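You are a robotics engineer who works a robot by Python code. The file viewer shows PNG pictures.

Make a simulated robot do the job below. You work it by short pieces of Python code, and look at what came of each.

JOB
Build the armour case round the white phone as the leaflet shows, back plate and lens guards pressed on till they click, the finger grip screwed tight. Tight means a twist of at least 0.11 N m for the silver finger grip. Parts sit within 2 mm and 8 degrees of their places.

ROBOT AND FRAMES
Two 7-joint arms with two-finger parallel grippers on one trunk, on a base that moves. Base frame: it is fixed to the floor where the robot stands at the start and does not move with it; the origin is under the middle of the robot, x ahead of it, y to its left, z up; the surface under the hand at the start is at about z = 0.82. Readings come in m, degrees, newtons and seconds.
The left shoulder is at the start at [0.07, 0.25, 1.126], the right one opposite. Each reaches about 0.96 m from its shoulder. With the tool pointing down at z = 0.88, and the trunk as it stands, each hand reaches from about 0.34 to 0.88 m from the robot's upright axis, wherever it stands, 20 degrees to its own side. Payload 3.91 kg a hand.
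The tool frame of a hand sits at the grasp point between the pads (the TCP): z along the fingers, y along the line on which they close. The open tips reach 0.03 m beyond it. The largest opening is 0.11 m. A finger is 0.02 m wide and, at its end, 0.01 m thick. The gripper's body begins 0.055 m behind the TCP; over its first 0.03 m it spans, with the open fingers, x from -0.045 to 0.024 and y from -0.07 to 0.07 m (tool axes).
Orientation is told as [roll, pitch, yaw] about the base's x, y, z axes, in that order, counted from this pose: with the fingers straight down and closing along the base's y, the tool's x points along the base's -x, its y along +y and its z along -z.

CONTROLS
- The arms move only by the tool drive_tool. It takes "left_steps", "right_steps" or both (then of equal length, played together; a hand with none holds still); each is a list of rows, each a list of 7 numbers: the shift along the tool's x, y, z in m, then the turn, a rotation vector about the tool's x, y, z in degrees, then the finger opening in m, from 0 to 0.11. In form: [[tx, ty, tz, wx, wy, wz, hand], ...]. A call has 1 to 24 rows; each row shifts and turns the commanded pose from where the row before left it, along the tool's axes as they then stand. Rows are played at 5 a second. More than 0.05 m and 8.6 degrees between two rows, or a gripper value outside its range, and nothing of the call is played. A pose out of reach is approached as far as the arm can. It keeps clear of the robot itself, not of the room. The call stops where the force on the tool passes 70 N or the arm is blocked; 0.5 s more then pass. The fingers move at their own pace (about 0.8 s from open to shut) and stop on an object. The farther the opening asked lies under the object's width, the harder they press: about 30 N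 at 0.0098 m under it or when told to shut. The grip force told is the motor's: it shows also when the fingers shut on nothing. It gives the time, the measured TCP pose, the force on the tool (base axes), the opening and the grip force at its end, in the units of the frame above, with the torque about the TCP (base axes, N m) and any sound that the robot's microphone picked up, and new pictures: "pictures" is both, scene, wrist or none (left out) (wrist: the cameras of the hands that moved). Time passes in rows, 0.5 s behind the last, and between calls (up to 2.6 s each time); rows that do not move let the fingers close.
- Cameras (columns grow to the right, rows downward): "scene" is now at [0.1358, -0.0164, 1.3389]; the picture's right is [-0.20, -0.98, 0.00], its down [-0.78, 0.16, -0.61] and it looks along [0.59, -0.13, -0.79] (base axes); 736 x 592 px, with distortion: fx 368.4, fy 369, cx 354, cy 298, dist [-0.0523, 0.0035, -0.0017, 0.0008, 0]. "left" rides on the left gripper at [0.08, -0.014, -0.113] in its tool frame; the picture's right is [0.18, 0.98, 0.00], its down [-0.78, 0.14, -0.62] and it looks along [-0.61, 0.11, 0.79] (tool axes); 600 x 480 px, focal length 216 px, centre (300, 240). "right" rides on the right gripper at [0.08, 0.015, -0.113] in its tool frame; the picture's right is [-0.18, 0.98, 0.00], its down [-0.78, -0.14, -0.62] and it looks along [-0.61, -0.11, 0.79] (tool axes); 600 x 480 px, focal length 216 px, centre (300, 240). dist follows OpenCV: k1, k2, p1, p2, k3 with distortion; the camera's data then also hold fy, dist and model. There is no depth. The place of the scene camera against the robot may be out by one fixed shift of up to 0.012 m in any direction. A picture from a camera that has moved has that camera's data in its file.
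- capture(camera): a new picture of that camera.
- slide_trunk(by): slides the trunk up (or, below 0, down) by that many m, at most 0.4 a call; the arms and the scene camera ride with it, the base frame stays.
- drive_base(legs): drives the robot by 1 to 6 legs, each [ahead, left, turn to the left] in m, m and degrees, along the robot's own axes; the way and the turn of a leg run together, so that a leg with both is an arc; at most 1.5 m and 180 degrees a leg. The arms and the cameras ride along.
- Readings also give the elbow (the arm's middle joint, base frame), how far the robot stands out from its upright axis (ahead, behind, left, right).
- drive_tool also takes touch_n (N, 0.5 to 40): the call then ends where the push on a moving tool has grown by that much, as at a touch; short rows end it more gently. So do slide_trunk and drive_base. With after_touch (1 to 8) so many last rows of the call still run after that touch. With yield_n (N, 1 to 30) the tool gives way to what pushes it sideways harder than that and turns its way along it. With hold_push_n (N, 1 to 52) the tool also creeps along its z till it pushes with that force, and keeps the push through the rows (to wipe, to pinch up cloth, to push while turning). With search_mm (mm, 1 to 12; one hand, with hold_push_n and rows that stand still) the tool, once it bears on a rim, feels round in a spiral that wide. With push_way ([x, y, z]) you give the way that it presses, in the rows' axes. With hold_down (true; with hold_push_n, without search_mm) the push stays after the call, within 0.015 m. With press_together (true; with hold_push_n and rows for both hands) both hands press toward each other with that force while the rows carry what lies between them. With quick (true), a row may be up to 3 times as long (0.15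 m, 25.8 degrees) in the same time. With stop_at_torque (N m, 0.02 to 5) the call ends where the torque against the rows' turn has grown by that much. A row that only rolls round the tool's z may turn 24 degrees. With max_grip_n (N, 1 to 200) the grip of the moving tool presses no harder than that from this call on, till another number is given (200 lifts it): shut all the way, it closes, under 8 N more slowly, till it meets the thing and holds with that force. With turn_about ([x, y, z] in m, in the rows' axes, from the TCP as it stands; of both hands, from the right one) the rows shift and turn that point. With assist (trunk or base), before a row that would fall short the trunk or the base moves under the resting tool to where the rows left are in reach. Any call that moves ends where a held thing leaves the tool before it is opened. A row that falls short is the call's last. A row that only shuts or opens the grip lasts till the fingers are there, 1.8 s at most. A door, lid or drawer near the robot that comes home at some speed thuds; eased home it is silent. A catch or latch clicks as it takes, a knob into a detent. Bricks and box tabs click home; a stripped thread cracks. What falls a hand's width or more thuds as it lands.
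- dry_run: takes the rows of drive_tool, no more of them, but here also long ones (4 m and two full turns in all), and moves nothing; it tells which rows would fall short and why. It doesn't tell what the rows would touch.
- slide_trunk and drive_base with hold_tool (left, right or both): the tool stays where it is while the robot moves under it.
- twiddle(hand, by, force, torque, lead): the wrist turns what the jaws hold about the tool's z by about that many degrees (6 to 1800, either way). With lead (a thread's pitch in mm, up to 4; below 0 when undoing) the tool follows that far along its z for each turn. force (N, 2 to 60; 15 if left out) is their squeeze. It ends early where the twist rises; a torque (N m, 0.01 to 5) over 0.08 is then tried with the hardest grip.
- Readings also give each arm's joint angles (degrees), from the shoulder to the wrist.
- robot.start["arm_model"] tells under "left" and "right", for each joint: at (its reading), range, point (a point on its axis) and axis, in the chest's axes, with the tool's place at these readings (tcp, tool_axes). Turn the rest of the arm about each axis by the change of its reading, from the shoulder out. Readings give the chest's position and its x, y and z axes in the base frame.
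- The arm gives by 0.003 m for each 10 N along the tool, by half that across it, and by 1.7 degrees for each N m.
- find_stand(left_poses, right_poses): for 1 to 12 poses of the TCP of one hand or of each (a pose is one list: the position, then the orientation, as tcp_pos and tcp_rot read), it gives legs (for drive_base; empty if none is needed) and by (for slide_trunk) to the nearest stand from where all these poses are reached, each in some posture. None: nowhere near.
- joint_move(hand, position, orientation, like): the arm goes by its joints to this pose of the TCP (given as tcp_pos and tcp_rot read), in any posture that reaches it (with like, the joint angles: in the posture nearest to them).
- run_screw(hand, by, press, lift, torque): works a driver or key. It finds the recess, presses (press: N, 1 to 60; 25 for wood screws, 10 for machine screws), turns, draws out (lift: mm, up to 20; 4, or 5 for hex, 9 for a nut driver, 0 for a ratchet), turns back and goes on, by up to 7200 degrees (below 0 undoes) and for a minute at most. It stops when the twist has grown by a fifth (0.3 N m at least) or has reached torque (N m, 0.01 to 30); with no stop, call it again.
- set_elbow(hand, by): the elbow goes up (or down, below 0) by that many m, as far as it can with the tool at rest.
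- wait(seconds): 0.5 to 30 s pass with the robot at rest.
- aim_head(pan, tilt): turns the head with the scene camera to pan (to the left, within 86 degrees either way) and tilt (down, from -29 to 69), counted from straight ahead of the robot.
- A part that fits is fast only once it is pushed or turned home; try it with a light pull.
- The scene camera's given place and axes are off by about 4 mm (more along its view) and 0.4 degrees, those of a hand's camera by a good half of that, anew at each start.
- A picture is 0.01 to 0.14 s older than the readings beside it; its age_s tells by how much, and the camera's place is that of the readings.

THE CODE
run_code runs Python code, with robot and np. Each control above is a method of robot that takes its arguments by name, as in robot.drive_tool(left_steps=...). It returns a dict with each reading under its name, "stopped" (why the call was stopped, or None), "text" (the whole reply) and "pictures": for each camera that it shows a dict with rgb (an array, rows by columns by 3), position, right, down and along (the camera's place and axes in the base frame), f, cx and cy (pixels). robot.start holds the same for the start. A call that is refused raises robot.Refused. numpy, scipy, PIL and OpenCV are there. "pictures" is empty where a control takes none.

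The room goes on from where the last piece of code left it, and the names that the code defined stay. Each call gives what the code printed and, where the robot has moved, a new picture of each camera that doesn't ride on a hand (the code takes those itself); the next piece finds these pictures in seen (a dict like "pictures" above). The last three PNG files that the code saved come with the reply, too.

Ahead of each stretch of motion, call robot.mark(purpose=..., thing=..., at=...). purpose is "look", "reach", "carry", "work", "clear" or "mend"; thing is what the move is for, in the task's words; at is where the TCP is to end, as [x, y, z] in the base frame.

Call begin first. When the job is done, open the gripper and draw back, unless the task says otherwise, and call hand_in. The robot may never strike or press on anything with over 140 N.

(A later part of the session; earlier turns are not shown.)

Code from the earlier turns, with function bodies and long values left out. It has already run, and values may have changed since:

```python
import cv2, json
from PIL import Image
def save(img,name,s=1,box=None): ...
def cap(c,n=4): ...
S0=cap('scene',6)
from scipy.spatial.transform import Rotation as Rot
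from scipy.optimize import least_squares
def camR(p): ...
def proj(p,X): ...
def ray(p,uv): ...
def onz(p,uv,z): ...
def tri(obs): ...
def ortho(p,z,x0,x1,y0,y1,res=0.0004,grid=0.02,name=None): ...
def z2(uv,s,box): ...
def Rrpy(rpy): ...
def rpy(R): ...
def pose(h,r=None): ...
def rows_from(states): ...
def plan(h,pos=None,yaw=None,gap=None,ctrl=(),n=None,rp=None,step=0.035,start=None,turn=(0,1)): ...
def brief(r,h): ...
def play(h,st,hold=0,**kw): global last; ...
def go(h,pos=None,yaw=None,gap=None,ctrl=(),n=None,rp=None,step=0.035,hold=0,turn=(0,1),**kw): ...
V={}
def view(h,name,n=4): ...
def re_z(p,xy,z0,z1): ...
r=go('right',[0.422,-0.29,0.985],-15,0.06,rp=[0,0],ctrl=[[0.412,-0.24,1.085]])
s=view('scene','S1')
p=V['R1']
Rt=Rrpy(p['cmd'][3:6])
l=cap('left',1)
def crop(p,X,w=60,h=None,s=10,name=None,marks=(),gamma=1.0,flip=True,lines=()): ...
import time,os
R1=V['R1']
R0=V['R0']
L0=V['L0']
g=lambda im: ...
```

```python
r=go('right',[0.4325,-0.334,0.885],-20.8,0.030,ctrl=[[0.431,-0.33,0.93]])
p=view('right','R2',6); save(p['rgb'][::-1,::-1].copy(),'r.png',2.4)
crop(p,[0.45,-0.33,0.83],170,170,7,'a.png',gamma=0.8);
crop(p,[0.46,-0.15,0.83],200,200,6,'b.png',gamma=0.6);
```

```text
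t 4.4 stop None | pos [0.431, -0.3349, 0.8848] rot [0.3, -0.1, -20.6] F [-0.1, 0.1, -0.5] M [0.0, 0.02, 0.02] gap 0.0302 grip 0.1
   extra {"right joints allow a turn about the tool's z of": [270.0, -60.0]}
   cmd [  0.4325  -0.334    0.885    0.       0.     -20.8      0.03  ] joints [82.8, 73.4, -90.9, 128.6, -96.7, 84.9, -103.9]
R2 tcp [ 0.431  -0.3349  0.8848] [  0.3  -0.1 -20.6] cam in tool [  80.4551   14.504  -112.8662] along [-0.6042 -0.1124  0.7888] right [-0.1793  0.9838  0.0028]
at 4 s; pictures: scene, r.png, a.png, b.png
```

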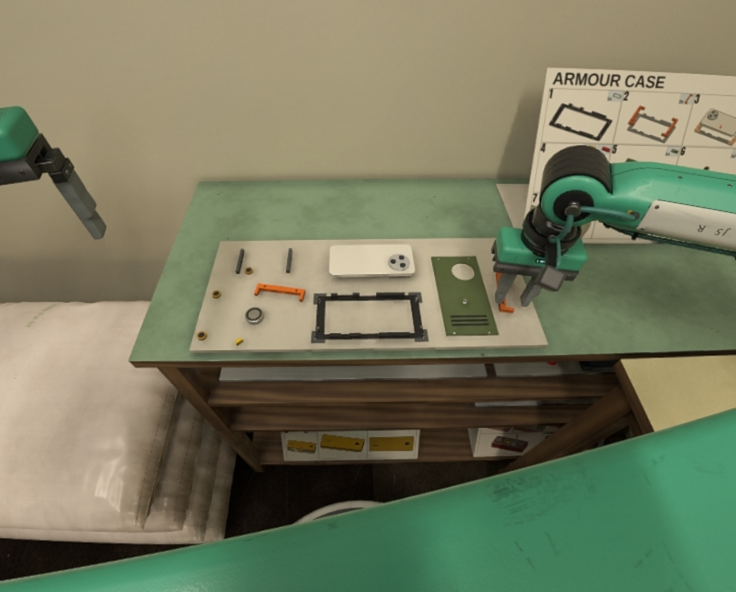

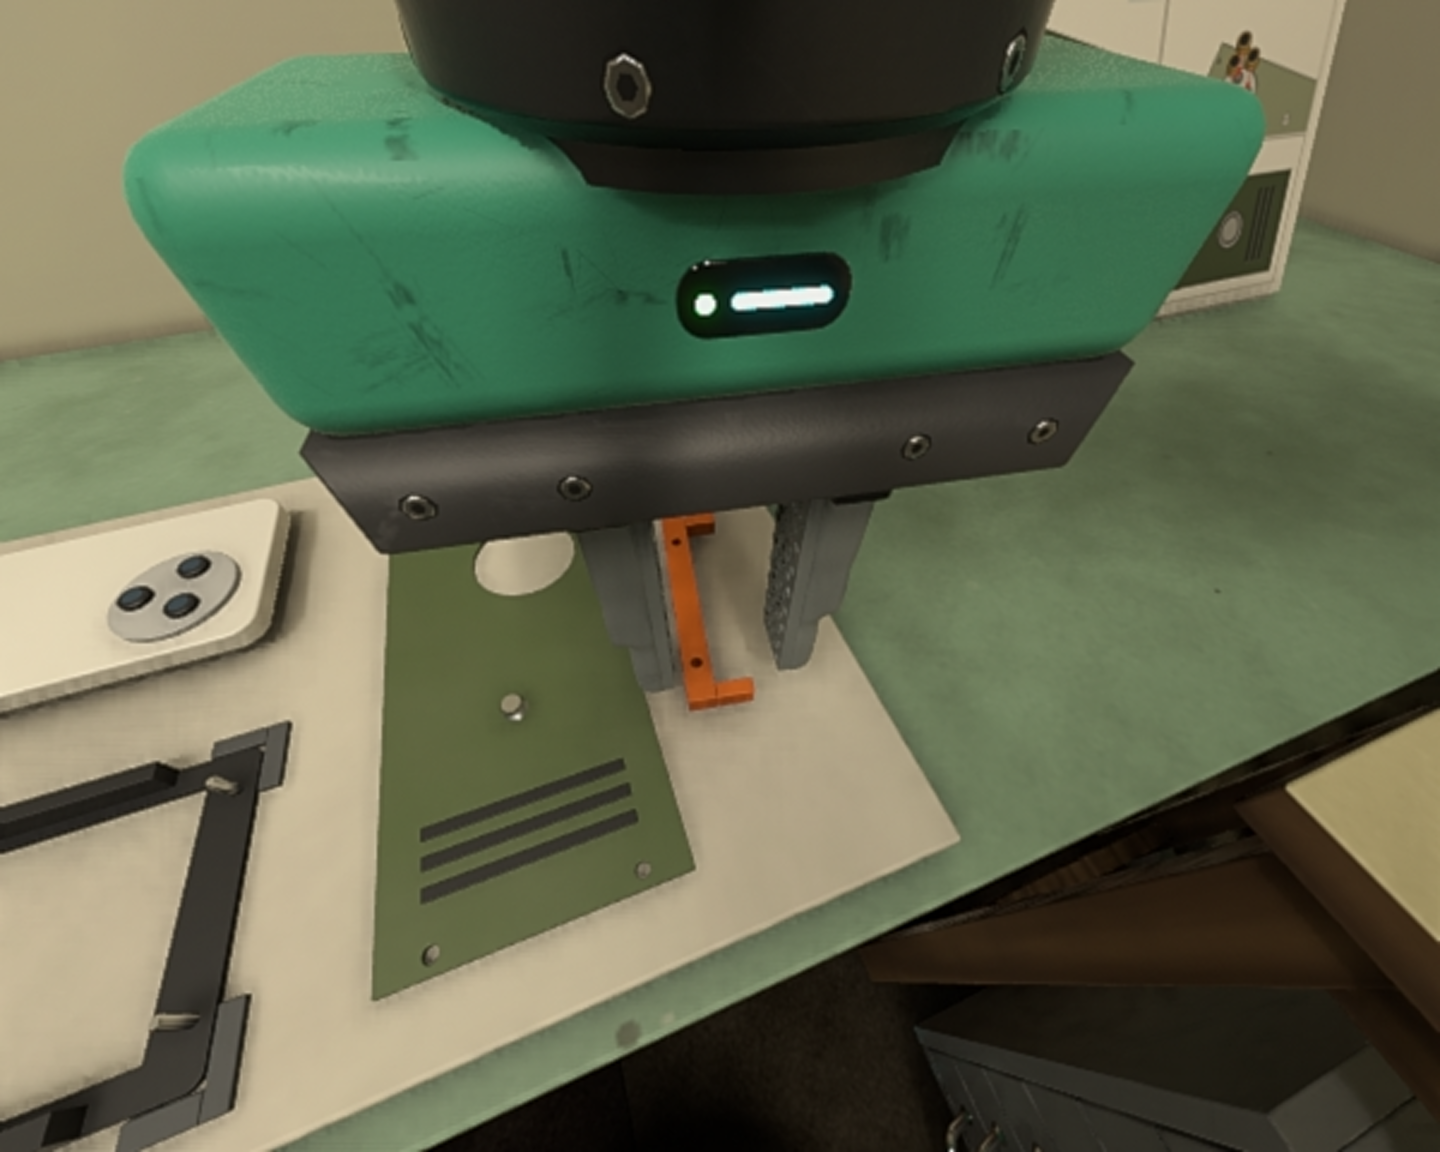

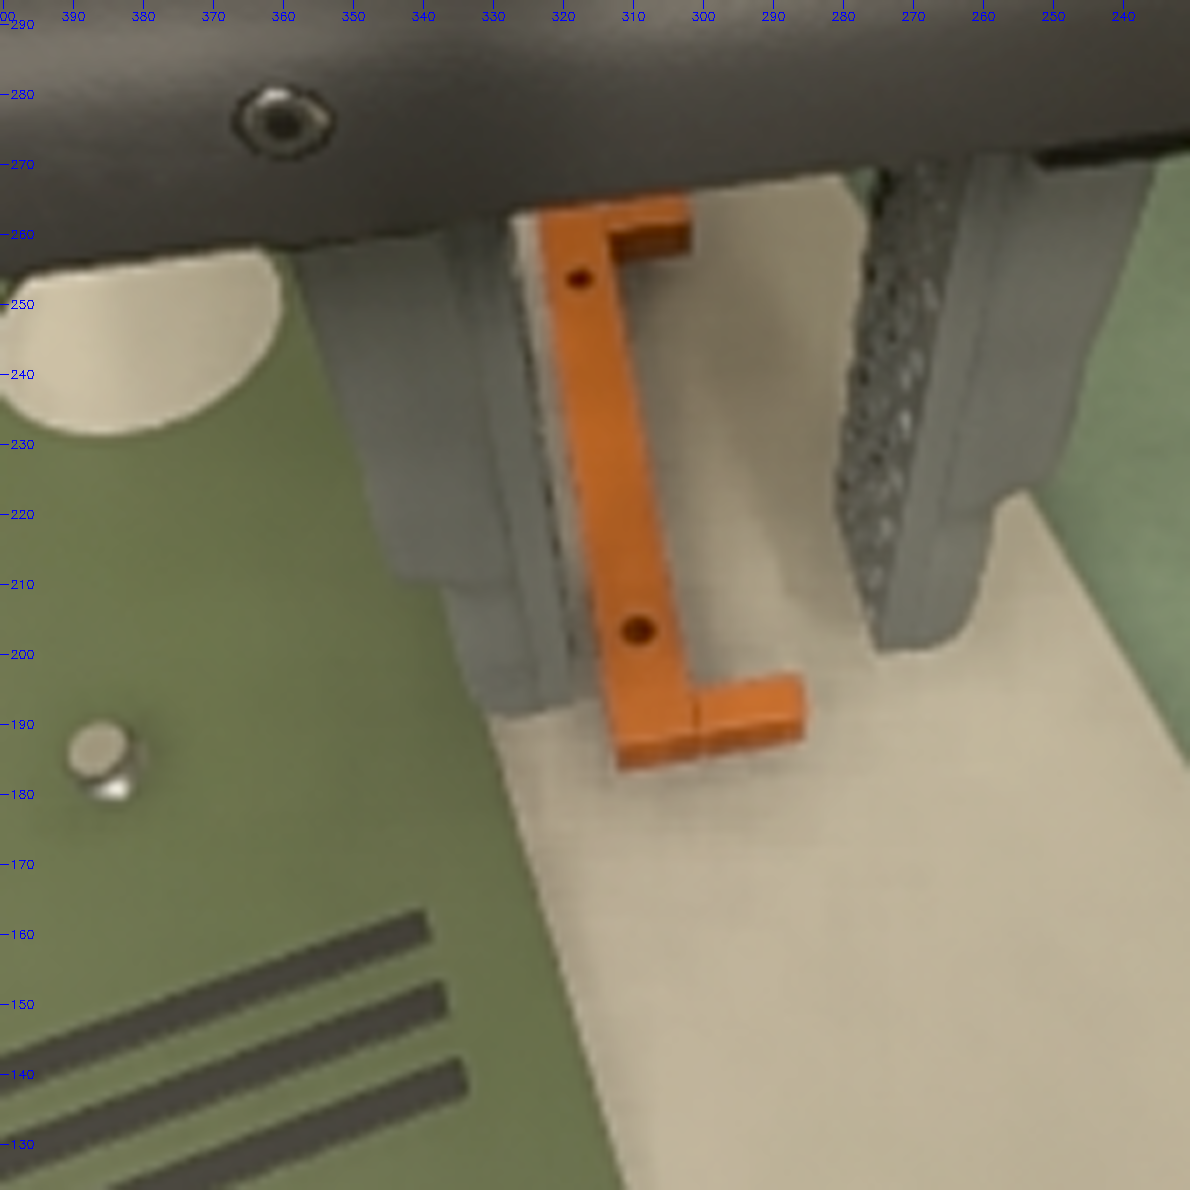

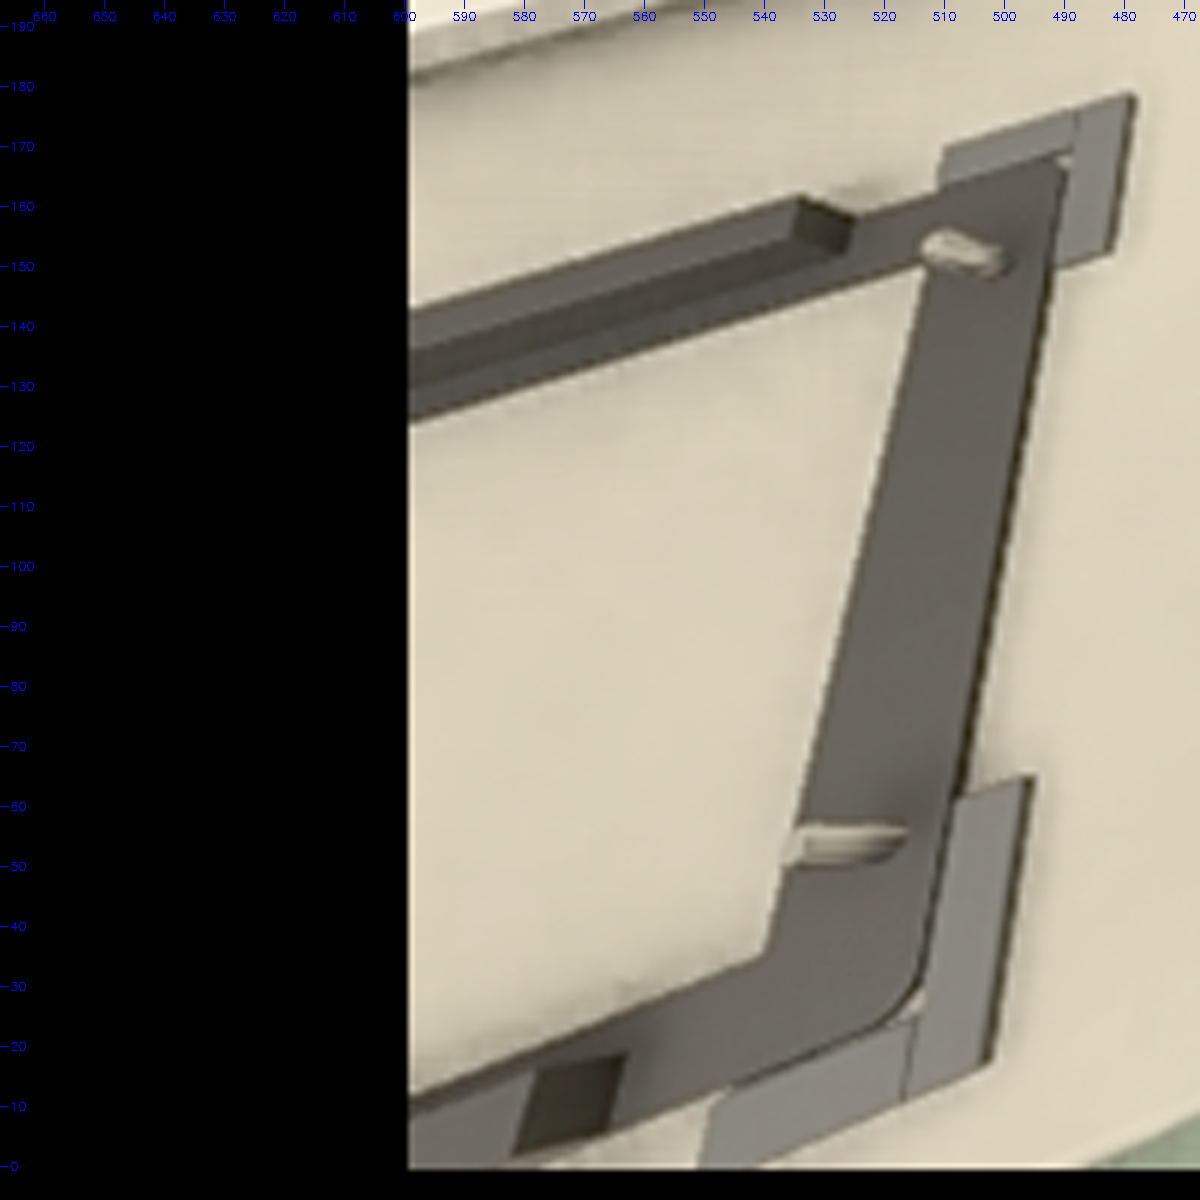

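```python
OB={'R2':dict(h1=(317.6,253.6),h2=(309.3,203.4),bFR=(479.0,178.9),bNR=(503.3,16.9),iNR=(540,35.3),pNL=(443.9,62.6),pNR=(309.7,118),stud=(386.2,186.5),mNR=(199.3,130.1),l1=(544.3,230.5),l2=(519.3,243.9),l3=(525.1,227.6),w1=(533.8,161.9),w2=(526,152),nFR=(512,153.5),nNR=(535,53),w3=(578,16),w4=(563,18.7)),
'R1':dict(h1=(275.6,200.7),h2=(268.8,157.9),bFR=(382.3,180),bNR=(380.6,92.2),iNR=(400.7,103.2),iFR=(399,164.4),iFL=(528.4,134.6),iNL=(556.1,60.6),pNL=(353.2,110.8),pNR=(278,131.8),pFR=(310.4,245.2),stud=(325.2,179),mNR=(209.7,131.8),l1=(421.4,216),l2=(408.9,224.3),l3=(409.7,213.5),nFR=(394,165.3),nNR=(395.5,113),nFL=(548.5,128.3),h4=(577.6,140.1),w1=(410.3,171.8),w2=(407.7,166),w3=(414.3,97),w4=(411.3,97.7),bFL=(543.6,142.8)),
'R0':dict(h1=(214.5,177.8),h2=(213,150.6),pFL=(270.8,214.2),pFR=(236,213.8),pNL=(264.7,138),pNR=(221,137.3),stud=(247.3,171.5),bFR=(281.8,181.2),bNR=(279.7,132.9),bFL=(366,182),bNL=(376.2,133.9),iFR=(290.9,174.9),iNR=(290.3,141.2),iFL=(358.6,175.6),iNL=(364.3,142.1),l1=(302.1,208.4),l2=(295,211.9),l3=(295.1,204.9),mNR=(179.3,125.8),mNL=(476.3,129.3),grip=(418.8,161.8)),
'L0':dict(bFL=(116.8,134.2),bNL=(107.8,60),iFL=(99.8,118),iNL=(92.2,66.8),h3=(171.6,163.1),h4=(134.8,144.4),l1=(10.5,138),nFL=(100.5,119),mNL=(250.4,111.7),grip=(178.8,129.5))}
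names=sorted({k for o in OB.values() for k in o if sum(k in q for q in OB.values())>1}); vs=list(OB)
X0=np.array([onz(*[(V[v],OB[v][k]) for v in vs if k in OB[v]][0],0.83) for k in names])
def adj(p,d):
    q=dict(p); q['position']=p['position']+d[:3]*1e-3; M=camR(p)@Rot.from_rotvec(d[3:],degrees=True).as_matrix().T
    q['right'],q['down'],q['along']=M; return q
def f(x):
    X=x[:len(names)*3].reshape(-1,3)*1e-3; D=x[len(names)*3:].reshape(-1,6); res=[]
    for v,d in zip(vs,D):
        q=adj(V[v],d); res+=list(d/[1.5,1.5,1.5,.25,.25,.25])
        for k,Xk in zip(names,X):
            if k in OB[v]: res+=list((proj(q,Xk)-OB[v][k])/0.4)
    return np.array(res)
s=least_squares(f,np.r_[X0.ravel()*1e3,np.zeros(24)]); print(np.sqrt((s.fun**2).mean()))
X=dict(zip(names,s.x[:len(names)*3].reshape(-1,3))); D=s.x[len(names)*3:].reshape(-1,6); print(D)
c=(X['bFR']+X['bNR']+X['bFL']+X['bNL'])/4; d=X['bFL']+X['bNL']-X['bFR']-X['bNR']; th=np.degrees(np.arctan2(d[1],d[0]))-90; print(c,th)
def Rz(a): return Rot.from_euler('z',a,degrees=True).as_matrix()
for k in names: print(k,X[k].round(1),((X[k]-c)@Rz(th)).round(1))
A={v:adj(V[v],d) for v,d in zip(vs,D)}
for v in ['R0','R1','R2','L0']:
    p=V[v]; Rt=Rrpy(p['rot']); print(v,[proj(p,p['tcp']+Rt@np.array([x,sg*p['gap']/2,0.03])).round(1) for sg in(-1,1) for x in(0.01,-0.01)])
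def orthoF(p,c,th,z,x0,x1,y0,y1,res=0.15,grid=10,name=None,gamma=0.7):
    xs=np.arange(x1,x0,-res); ys=np.arange(y1,y0,-res)
    Y,Xx=np.meshgrid(ys,xs); W=np.stack([Xx,Y,0*Y],-1)@Rz(th).T+[c[0],c[1],z]
    uv=proj(p,W*1e-3).astype(np.float32)
    im=cv2.remap((255*(p['rgb']/255.)**gamma).astype(np.uint8),uv[...,0],uv[...,1],cv2.INTER_CUBIC)
    ov=im.copy(); gx=np.arange(np.ceil(x0/grid)*grid,x1,grid); gy=np.arange(np.ceil(y0/grid)*grid,y1,grid)
    for g in gx: r=int(round((x1-g)/res)); cv2.line(ov,(0,r),(im.shape[1],r),(0,200,255),1)
    for g in gy: q=int(round((y1-g)/res)); cv2.line(ov,(q,0),(q,im.shape[0]),(0,200,255),1)
    im=cv2.addWeighted(im,0.75,ov,0.25,0)
    for g in gx: cv2.putText(im,'%g'%g,(2,int(round((x1-g)/res))-2),0,0.42,(0,0,255),1)
    for g in gy: cv2.putText(im,'%g'%g,(int(round((y1-g)/res))+2,12),0,0.42,(0,0,255),1)
    if name: Image.fromarray(im).save(name)
    return im
save(np.vstack([orthoF(A[v],c,th,c[2],-55,55,-100,100) for v in('R1','L0')]),'a.png')
orthoF(A['R1'],c,th,X['pNL'][2],-50,140,-280,-90,name='b.png');
```

```text
2.506908467537637
[[ -3.0813  10.909   -5.609   -2.4285  -1.8575  -0.7145]
 [  4.0767   0.007   -0.4113  -0.0055   0.9956   0.2247]
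 [  0.2969 -10.5499   6.3231   0.8469   0.4458   0.1219]
 [ -1.2926  -0.3661  -0.3027  -0.273    0.1666  -0.0928]]
[ 459.8665 -109.72    833.7139] -11.179073367218578
bFL [524.8 -29.3 830.7] [48.1 91.4 -3. ]
bFR [ 487.  -208.   837.9] [ 45.7 -91.2   4.1]
bNL [430.4 -10.8 830.9] [-48.1  91.3  -2.9]
bNR [ 397.3 -190.7  835.4] [-45.7 -91.6   1.7]
grip [497.2  73.5 841.6] [  1.1 187.    7.9]
h1 [ 429.8 -317.9  909.6] [  10.9 -210.1   75.9]
h2 [ 385.6 -297.6  938.3] [ -36.4 -198.8  104.6]
h4 [533.1  -1.1 837.1] [ 50.8 120.7   3.3]
iFL [506.2 -47.1 831.6] [33.3 70.4 -2.2]
iFR [ 475.6 -186.8  841.1] [ 30.4 -72.6   7.4]
iNL [442.  -33.8 831.5] [-32.3  71.   -2.3]
iNR [ 415.5 -173.9  834.2] [-31.1 -71.5   0.5]
l1 [ 551.5 -173.8  852.1] [102.3 -45.1  18.4]
l2 [ 554.9 -191.9  854.9] [109.2 -62.2  21.2]
l3 [ 538.1 -188.2  854.3] [ 91.9 -61.8  20.5]
mNL [456.5 177.4 831.7] [-58.9 281.   -2. ]
mNR [ 352.9 -390.1  785. ] [ -50.5 -295.8  -48.7]
nFL [502.5 -37.2 842.2] [27.7 79.4  8.5]
nFR [ 470.  -193.5  847.5] [ 26.2 -80.2  13.8]
nNR [ 419.1 -181.9  843.6] [-26.  -78.7   9.9]
pFR [ 541.6 -328.9  844.5] [ 122.7 -199.2   10.8]
pNL [ 399.6 -220.7  840.6] [ -37.6 -120.5    6.9]
pNR [ 380.4 -293.6  866.4] [ -42.3 -195.8   32.7]
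stud [ 451.  -270.3  848.3] [  22.4 -159.2   14.6]
w1 [ 490.8 -175.4  839.2] [ 43.1 -58.4   5.4]
w2 [ 486.7 -174.6  830.7] [ 38.9 -58.5  -3. ]
w3 [ 416.  -160.1  836.2] [-33.3 -58.    2.5]
w4 [ 416.5 -160.   828.1] [-32.8 -57.8  -5.7]
R0 [array([224.9, 210. ]), array([234.5, 231.2]), array([374.4, 185.6]), array([373.5, 210.2])]
R1 [array([255.8, 202.1]), array([263.4, 224.3]), array([337.8, 188.4]), array([339.7, 212.6])]
R2 [array([278.1, 200.6]), array([284.2, 223. ]), array([318.9, 193.9]), array([322.2, 217.2])]
L0 [array([225.3, 185.8]), array([226.2, 210.2]), array([373.6, 210. ]), array([364.2, 231.1])]
at 4 s; pictures: a.png, b.png
```

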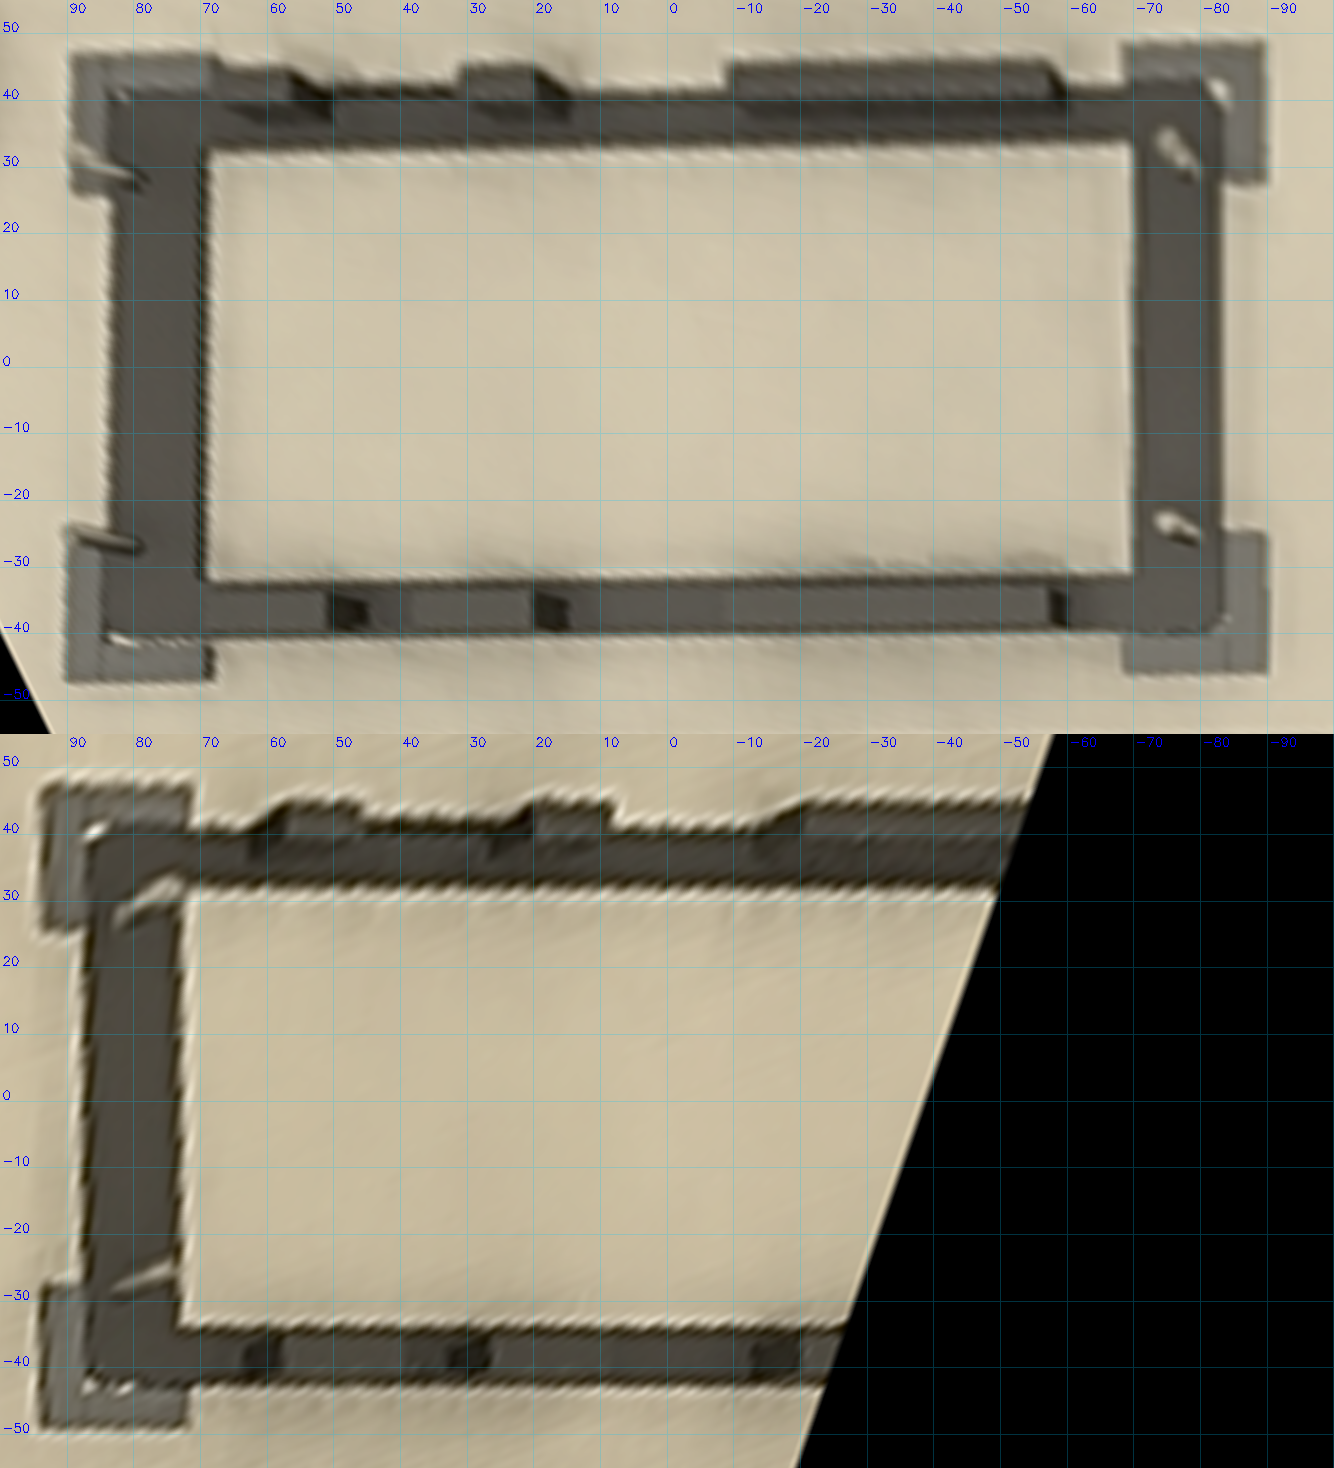

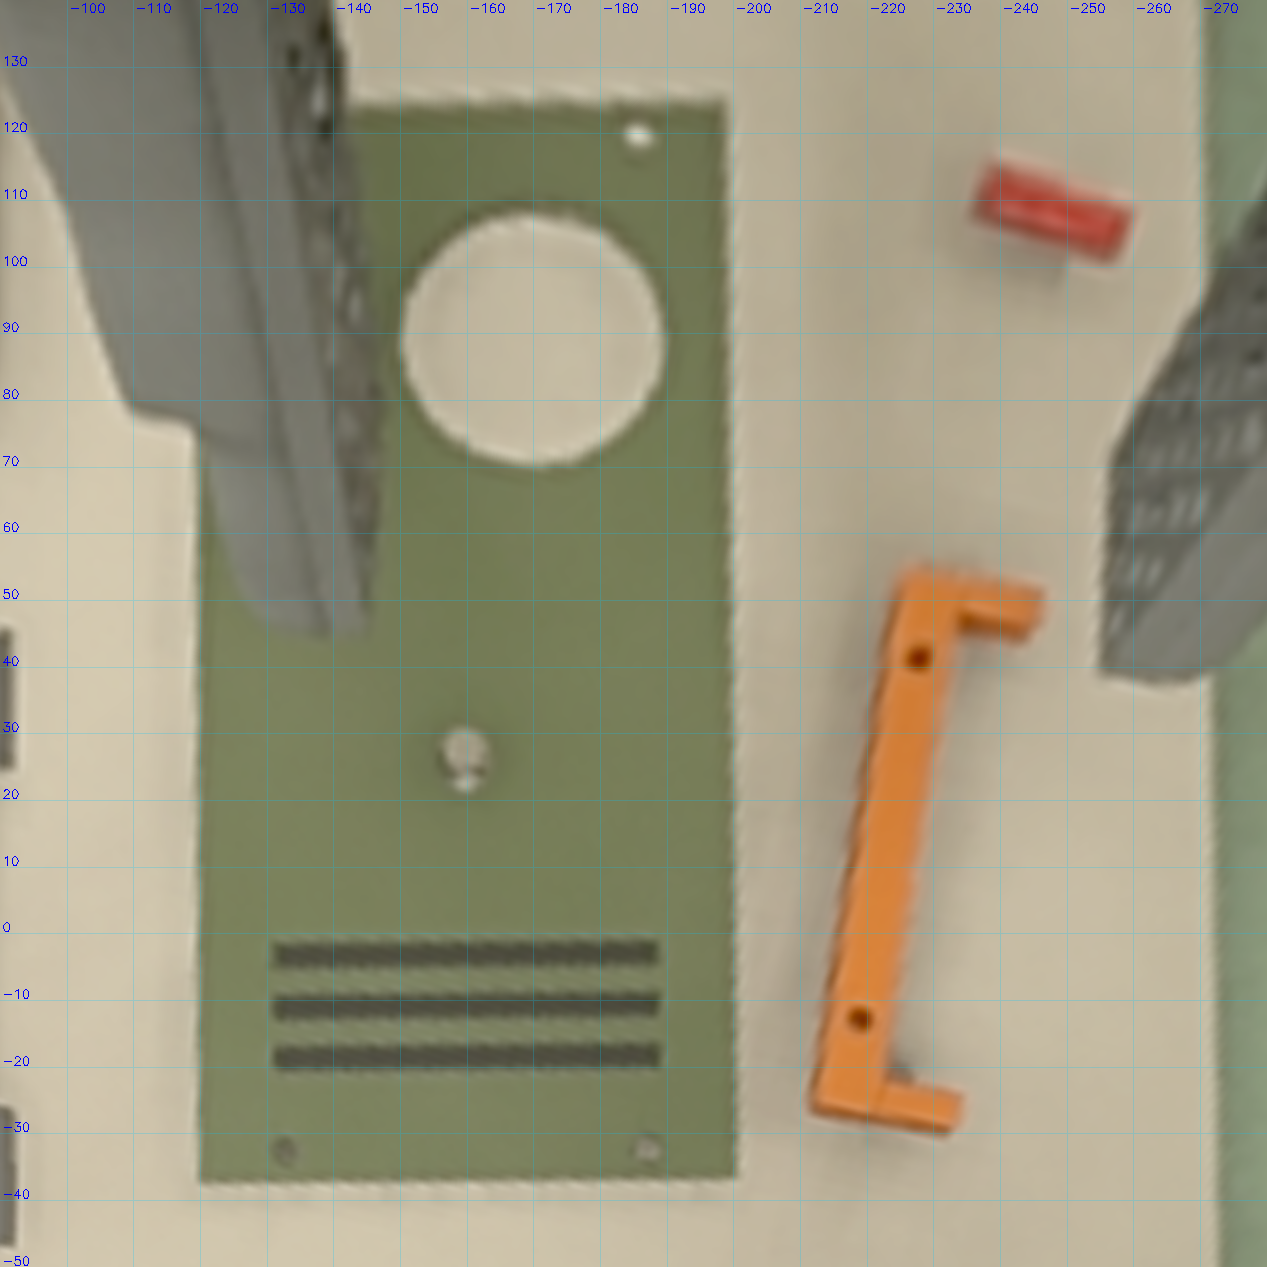

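```python
for k,z in [('h1',.836),('h2',.836),('mNR',.828),('pNR',.837),('pNL',.837),('bFR',.83),('bNR',.83),('iNR',.83),('l1',.85)]:
    print(k,[(v,(onz(V[v],OB[v][k],z)[:2]*1e3).round(1)) for v in vs if k in OB[v]])
for v in vs:
    print(v,{k:tuple((proj(A[v],X[k]*1e-3)-OB[v][k]).round(1).tolist()) for k in OB[v] if k in X})
q=cap('right',3); print(q['position'],V['R2']['position'],q['age_s'],V['R2']['std'],q['std'])
save(q['rgb'][::-1,::-1].copy(),'r.png',2.4)
```

```text
h1 [('R2', array([ 492.7, -351.7])), ('R1', array([ 459.1, -344. ])), ('R0', array([ 457.5, -343.7]))]
h2 [('R2', array([ 439.4, -331.2])), ('R1', array([ 406.2, -323.8])), ('R0', array([ 405.2, -323.6]))]
mNR [('R2', array([ 351.9, -371.6])), ('R1', array([ 354.2, -372.1])), ('R0', array([ 354.1, -370.3]))]
pNR [('R2', array([ 384.4, -300. ])), ('R1', array([ 385.9, -300.2])), ('R0', array([ 385.1, -298.3]))]
pNL [('R2', array([ 399.7, -219.9])), ('R1', array([ 401.6, -219.5])), ('R0', array([ 400.8, -217.6]))]
bFR [('R2', array([ 493.7, -204. ])), ('R1', array([ 494.2, -206.5])), ('R0', array([ 492.3, -206.4]))]
bNR [('R2', array([ 397.5, -185.7])), ('R1', array([ 399. , -188.3])), ('R0', array([ 398.5, -188.6]))]
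iNR [('R2', array([ 416.7, -167.9])), ('R1', array([ 417.6, -171.2])), ('R0', array([ 416.4, -171.9]))]
l1 [('R2', array([ 556.9, -170.8])), ('R1', array([ 556.3, -173.3])), ('R0', array([ 554.8, -172.9])), ('L0', array([ 555. , -172.2]))]
R2 {'h1': (0.0, -0.5), 'h2': (1.0, -1.4), 'bFR': (-0.0, 0.5), 'bNR': (-0.0, -0.6), 'iNR': (0.1, -0.5), 'pNL': (0.1, -0.1), 'pNR': (-0.4, 0.7), 'stud': (-0.4, 1.2), 'mNR': (-0.6, 1.8), 'l1': (-0.5, 0.2), 'l2': (-0.2, 0.5), 'l3': (-0.2, 0.8), 'w1': (-0.0, 0.0), 'w2': (-0.0, 0.0), 'nFR': (-0.1, 0.4), 'nNR': (0.0, 0.2), 'w3': (-0.1, -0.4), 'w4': (-0.0, -0.0)}
R1 {'h1': (1.3, 1.2), 'h2': (-0.2, 1.5), 'bFR': (-0.2, -0.5), 'bNR': (-0.8, 0.8), 'iNR': (-1.0, 0.8), 'iFR': (0.0, 0.3), 'iFL': (0.2, -0.3), 'iNL': (-0.1, -0.5), 'pNL': (-0.8, -0.1), 'pNR': (0.6, -2.0), 'pFR': (-0.3, 0.5), 'stud': (0.3, -1.6), 'mNR': (-0.4, -1.1), 'l1': (0.7, 0.2), 'l2': (0.1, -0.1), 'l3': (0.2, -0.6), 'nFR': (0.2, -0.8), 'nNR': (-0.0, -0.4), 'nFL': (0.1, 0.4), 'h4': (0.1, 0.3), 'w1': (0.0, -0.1), 'w2': (0.0, -0.0), 'w3': (0.1, 1.0), 'w4': (0.0, 0.1), 'bFL': (0.1, 0.3)}
R0 {'h1': (-2.3, -1.2), 'h2': (-6.2, 3.0), 'pFR': (0.6, -0.7), 'pNL': (0.7, 0.8), 'pNR': (0.1, 1.3), 'stud': (0.9, -0.3), 'bFR': (0.6, -0.5), 'bNR': (1.1, 0.9), 'bFL': (-0.0, -0.3), 'bNL': (-0.0, -0.2), 'iFR': (0.1, -0.5), 'iNR': (1.1, 0.9), 'iFL': (-0.9, -0.5), 'iNL': (-0.2, 0.3), 'l1': (1.2, -0.8), 'l2': (0.7, -1.0), 'l3': (0.8, -1.0), 'mNR': (2.8, -1.7), 'mNL': (0.0, 0.1), 'grip': (0.0, 0.4)}
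L0 {'bFL': (0.1, -0.1), 'bNL': (-0.0, 0.1), 'iFL': (-0.1, 0.8), 'iNL': (-0.1, 0.5), 'h4': (0.1, -0.4), 'l1': (-0.3, -0.1), 'nFL': (0.2, -0.5), 'mNL': (0.0, -0.1), 'grip': (0.1, -0.3)}
[ 0.3604 -0.2935  0.9976] [ 0.3604 -0.2935  0.9976] 0.031 2.7047817707061768 4.8837571144104
at 4 s; pictures: r.png
```

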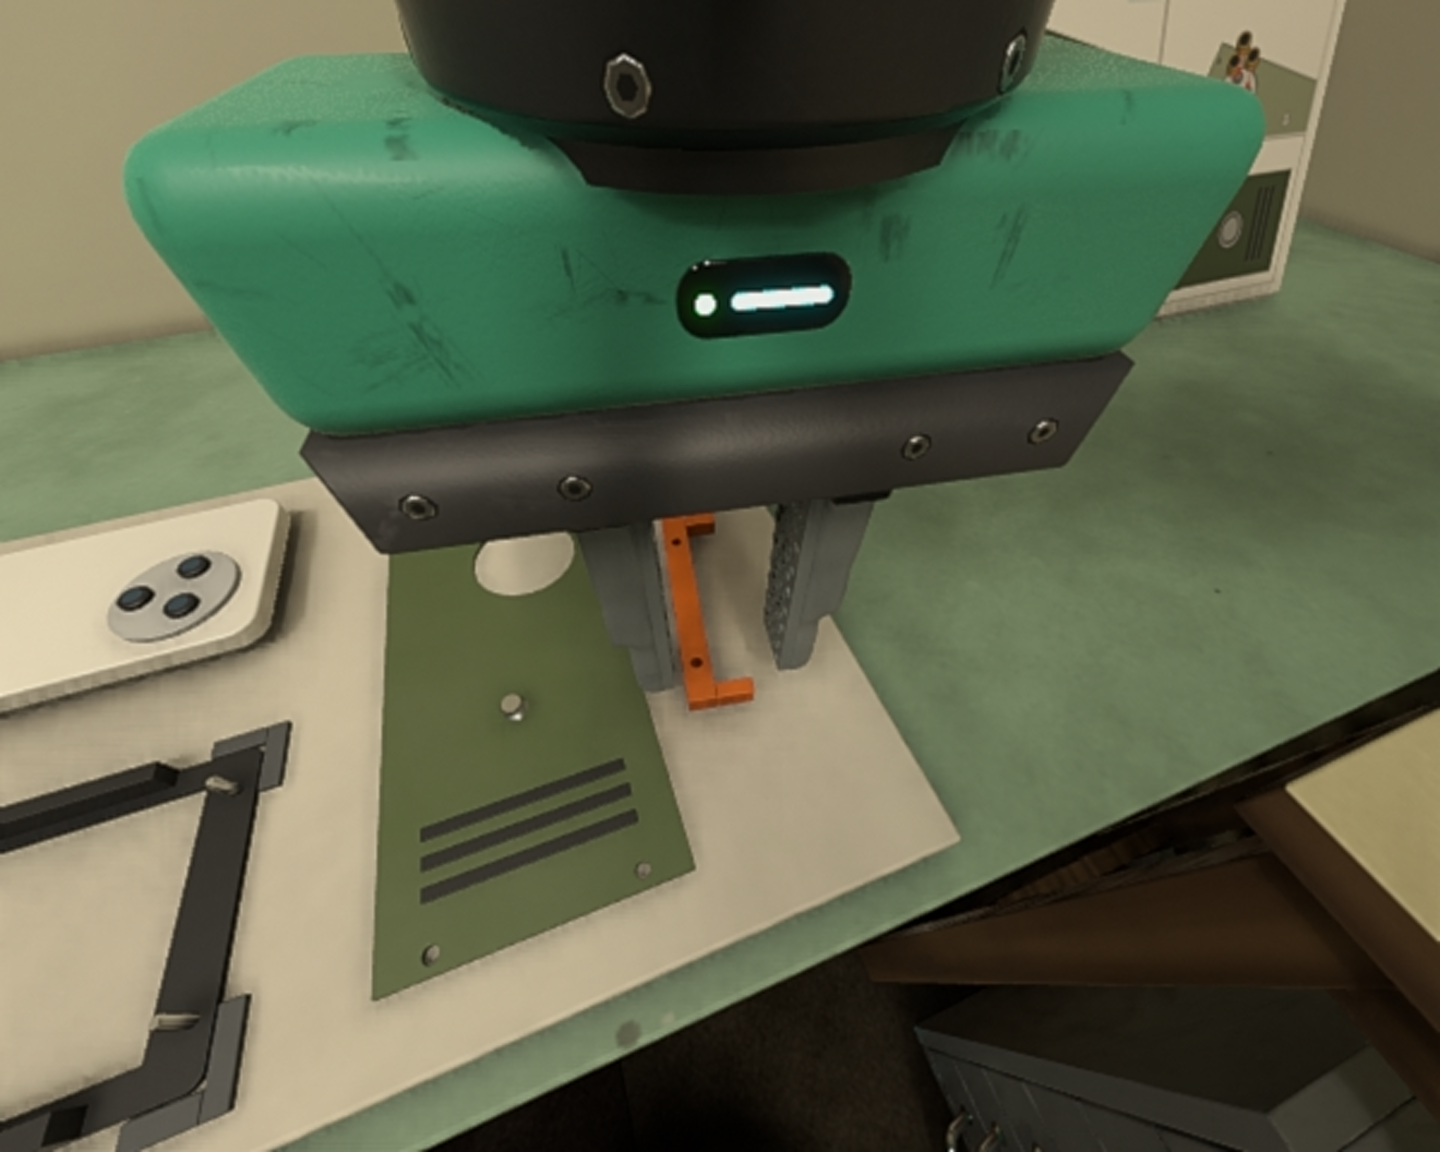

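```python
hR2={k:OB['R2'].pop(k) for k in('h1','h2')}
s=least_squares(f,np.r_[X0.ravel()*1e3,np.zeros(24)]); print(np.sqrt((s.fun**2).mean()))
X=dict(zip(names,s.x[:len(names)*3].reshape(-1,3))); D=s.x[len(names)*3:].reshape(-1,6); print(D)
c=(X['bFR']+X['bNR']+X['bFL']+X['bNL'])/4; d=X['bFL']+X['bNL']-X['bFR']-X['bNR']; th=np.degrees(np.arctan2(d[1],d[0]))-90; print(c,th)
for k in names: print(k,X[k].round(1),((X[k]-c)@Rz(th)).round(1))
A={v:adj(V[v],d) for v,d in zip(vs,D)}
save(np.vstack([orthoF(A[v],c,th,c[2],-55,55,-100,100) for v in('R1','L0')]),'a.png')
save(np.hstack([orthoF(A[v],c,th,X['pNL'][2],-50,140,-270,-110,res=0.2) for v in('R1','R2')]),'b.png')
save(np.vstack([orthoF(A[v],c,th,X['l1'][2]-4,70,165,-90,85,gamma=1.6) for v in('R1','R2')]),'c.png')
```

```text
0.4503381870996851
[[ 0.9698  0.3115 -0.606  -0.0226 -0.0147 -0.0396]
 [-0.4982  0.0145 -0.0596  0.1759  0.0453  0.0033]
 [ 0.0816 -0.0219  0.7176 -0.0198 -0.0167 -0.1287]
 [-0.5532 -0.304  -0.0521 -0.2064  0.0376  0.0238]]
[ 461.8466 -108.0571  833.1633] -11.125544982884364
bFL [526.4 -27.6 832.6] [47.8 91.4 -0.6]
bFR [ 491.  -206.4  834.3] [ 47.6 -90.9   1.1]
bNL [432.4  -9.7 831.7] [-47.8  90.8  -1.5]
bNR [ 397.5 -188.5  834.1] [-47.6 -91.3   1. ]
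grip [499.3  73.6 840.4] [  1.7 185.5   7.3]
h1 [ 454.5 -340.2  844.8] [  37.6 -229.2   11.6]
h2 [ 403.6 -320.8  844.3] [ -16.1 -220.    11.1]
h4 [534.9   0.7 839.4] [ 50.7 120.8   6.2]
iFL [507.9 -45.3 833.1] [33.  70.4 -0.1]
iFR [ 479.9 -184.   834.8] [ 32.4 -71.1   1.6]
iNL [443.5 -32.  832.7] [-32.7  71.   -0.5]
iNR [ 415.8 -171.9  835. ] [-32.9 -71.5   1.8]
l1 [ 554.1 -173.   852.1] [103.1 -45.9  19. ]
l2 [ 560.2 -190.5  852.4] [112.4 -61.9  19.2]
l3 [ 542.6 -186.9  852.4] [ 94.4 -61.7  19.2]
mNL [459.3 177.  827.1] [-57.5 279.2  -6. ]
mNR [ 353.2 -368.2  834.3] [ -56.4 -276.2    1.1]
nFL [504.1 -35.4 843.9] [27.5 79.5 10.7]
nFR [ 472.1 -192.9  847.2] [ 26.5 -81.3  14. ]
nNR [ 419.3 -181.4  845.4] [-27.6 -80.2  12.2]
pFR [ 550.1 -331.8  835. ] [ 129.8 -202.5    1.9]
pNL [ 401.4 -218.4  833.7] [ -38.  -119.9    0.5]
pNR [ 385.6 -299.8  834.5] [ -37.8 -202.9    1.4]
stud [ 456.9 -271.5  838.7] [  26.7 -161.3    5.5]
w1 [ 492.3 -174.6  840.1] [ 42.8 -59.4   6.9]
w2 [ 487.6 -173.8  831.9] [ 38.  -59.6  -1.2]
w3 [ 414.8 -160.8  841.5] [-36.  -60.8   8.3]
w4 [ 414.8 -161.1  834.2] [-35.9 -61.1   1. ]
at 4 s; pictures: a.png, b.png, c.png
```

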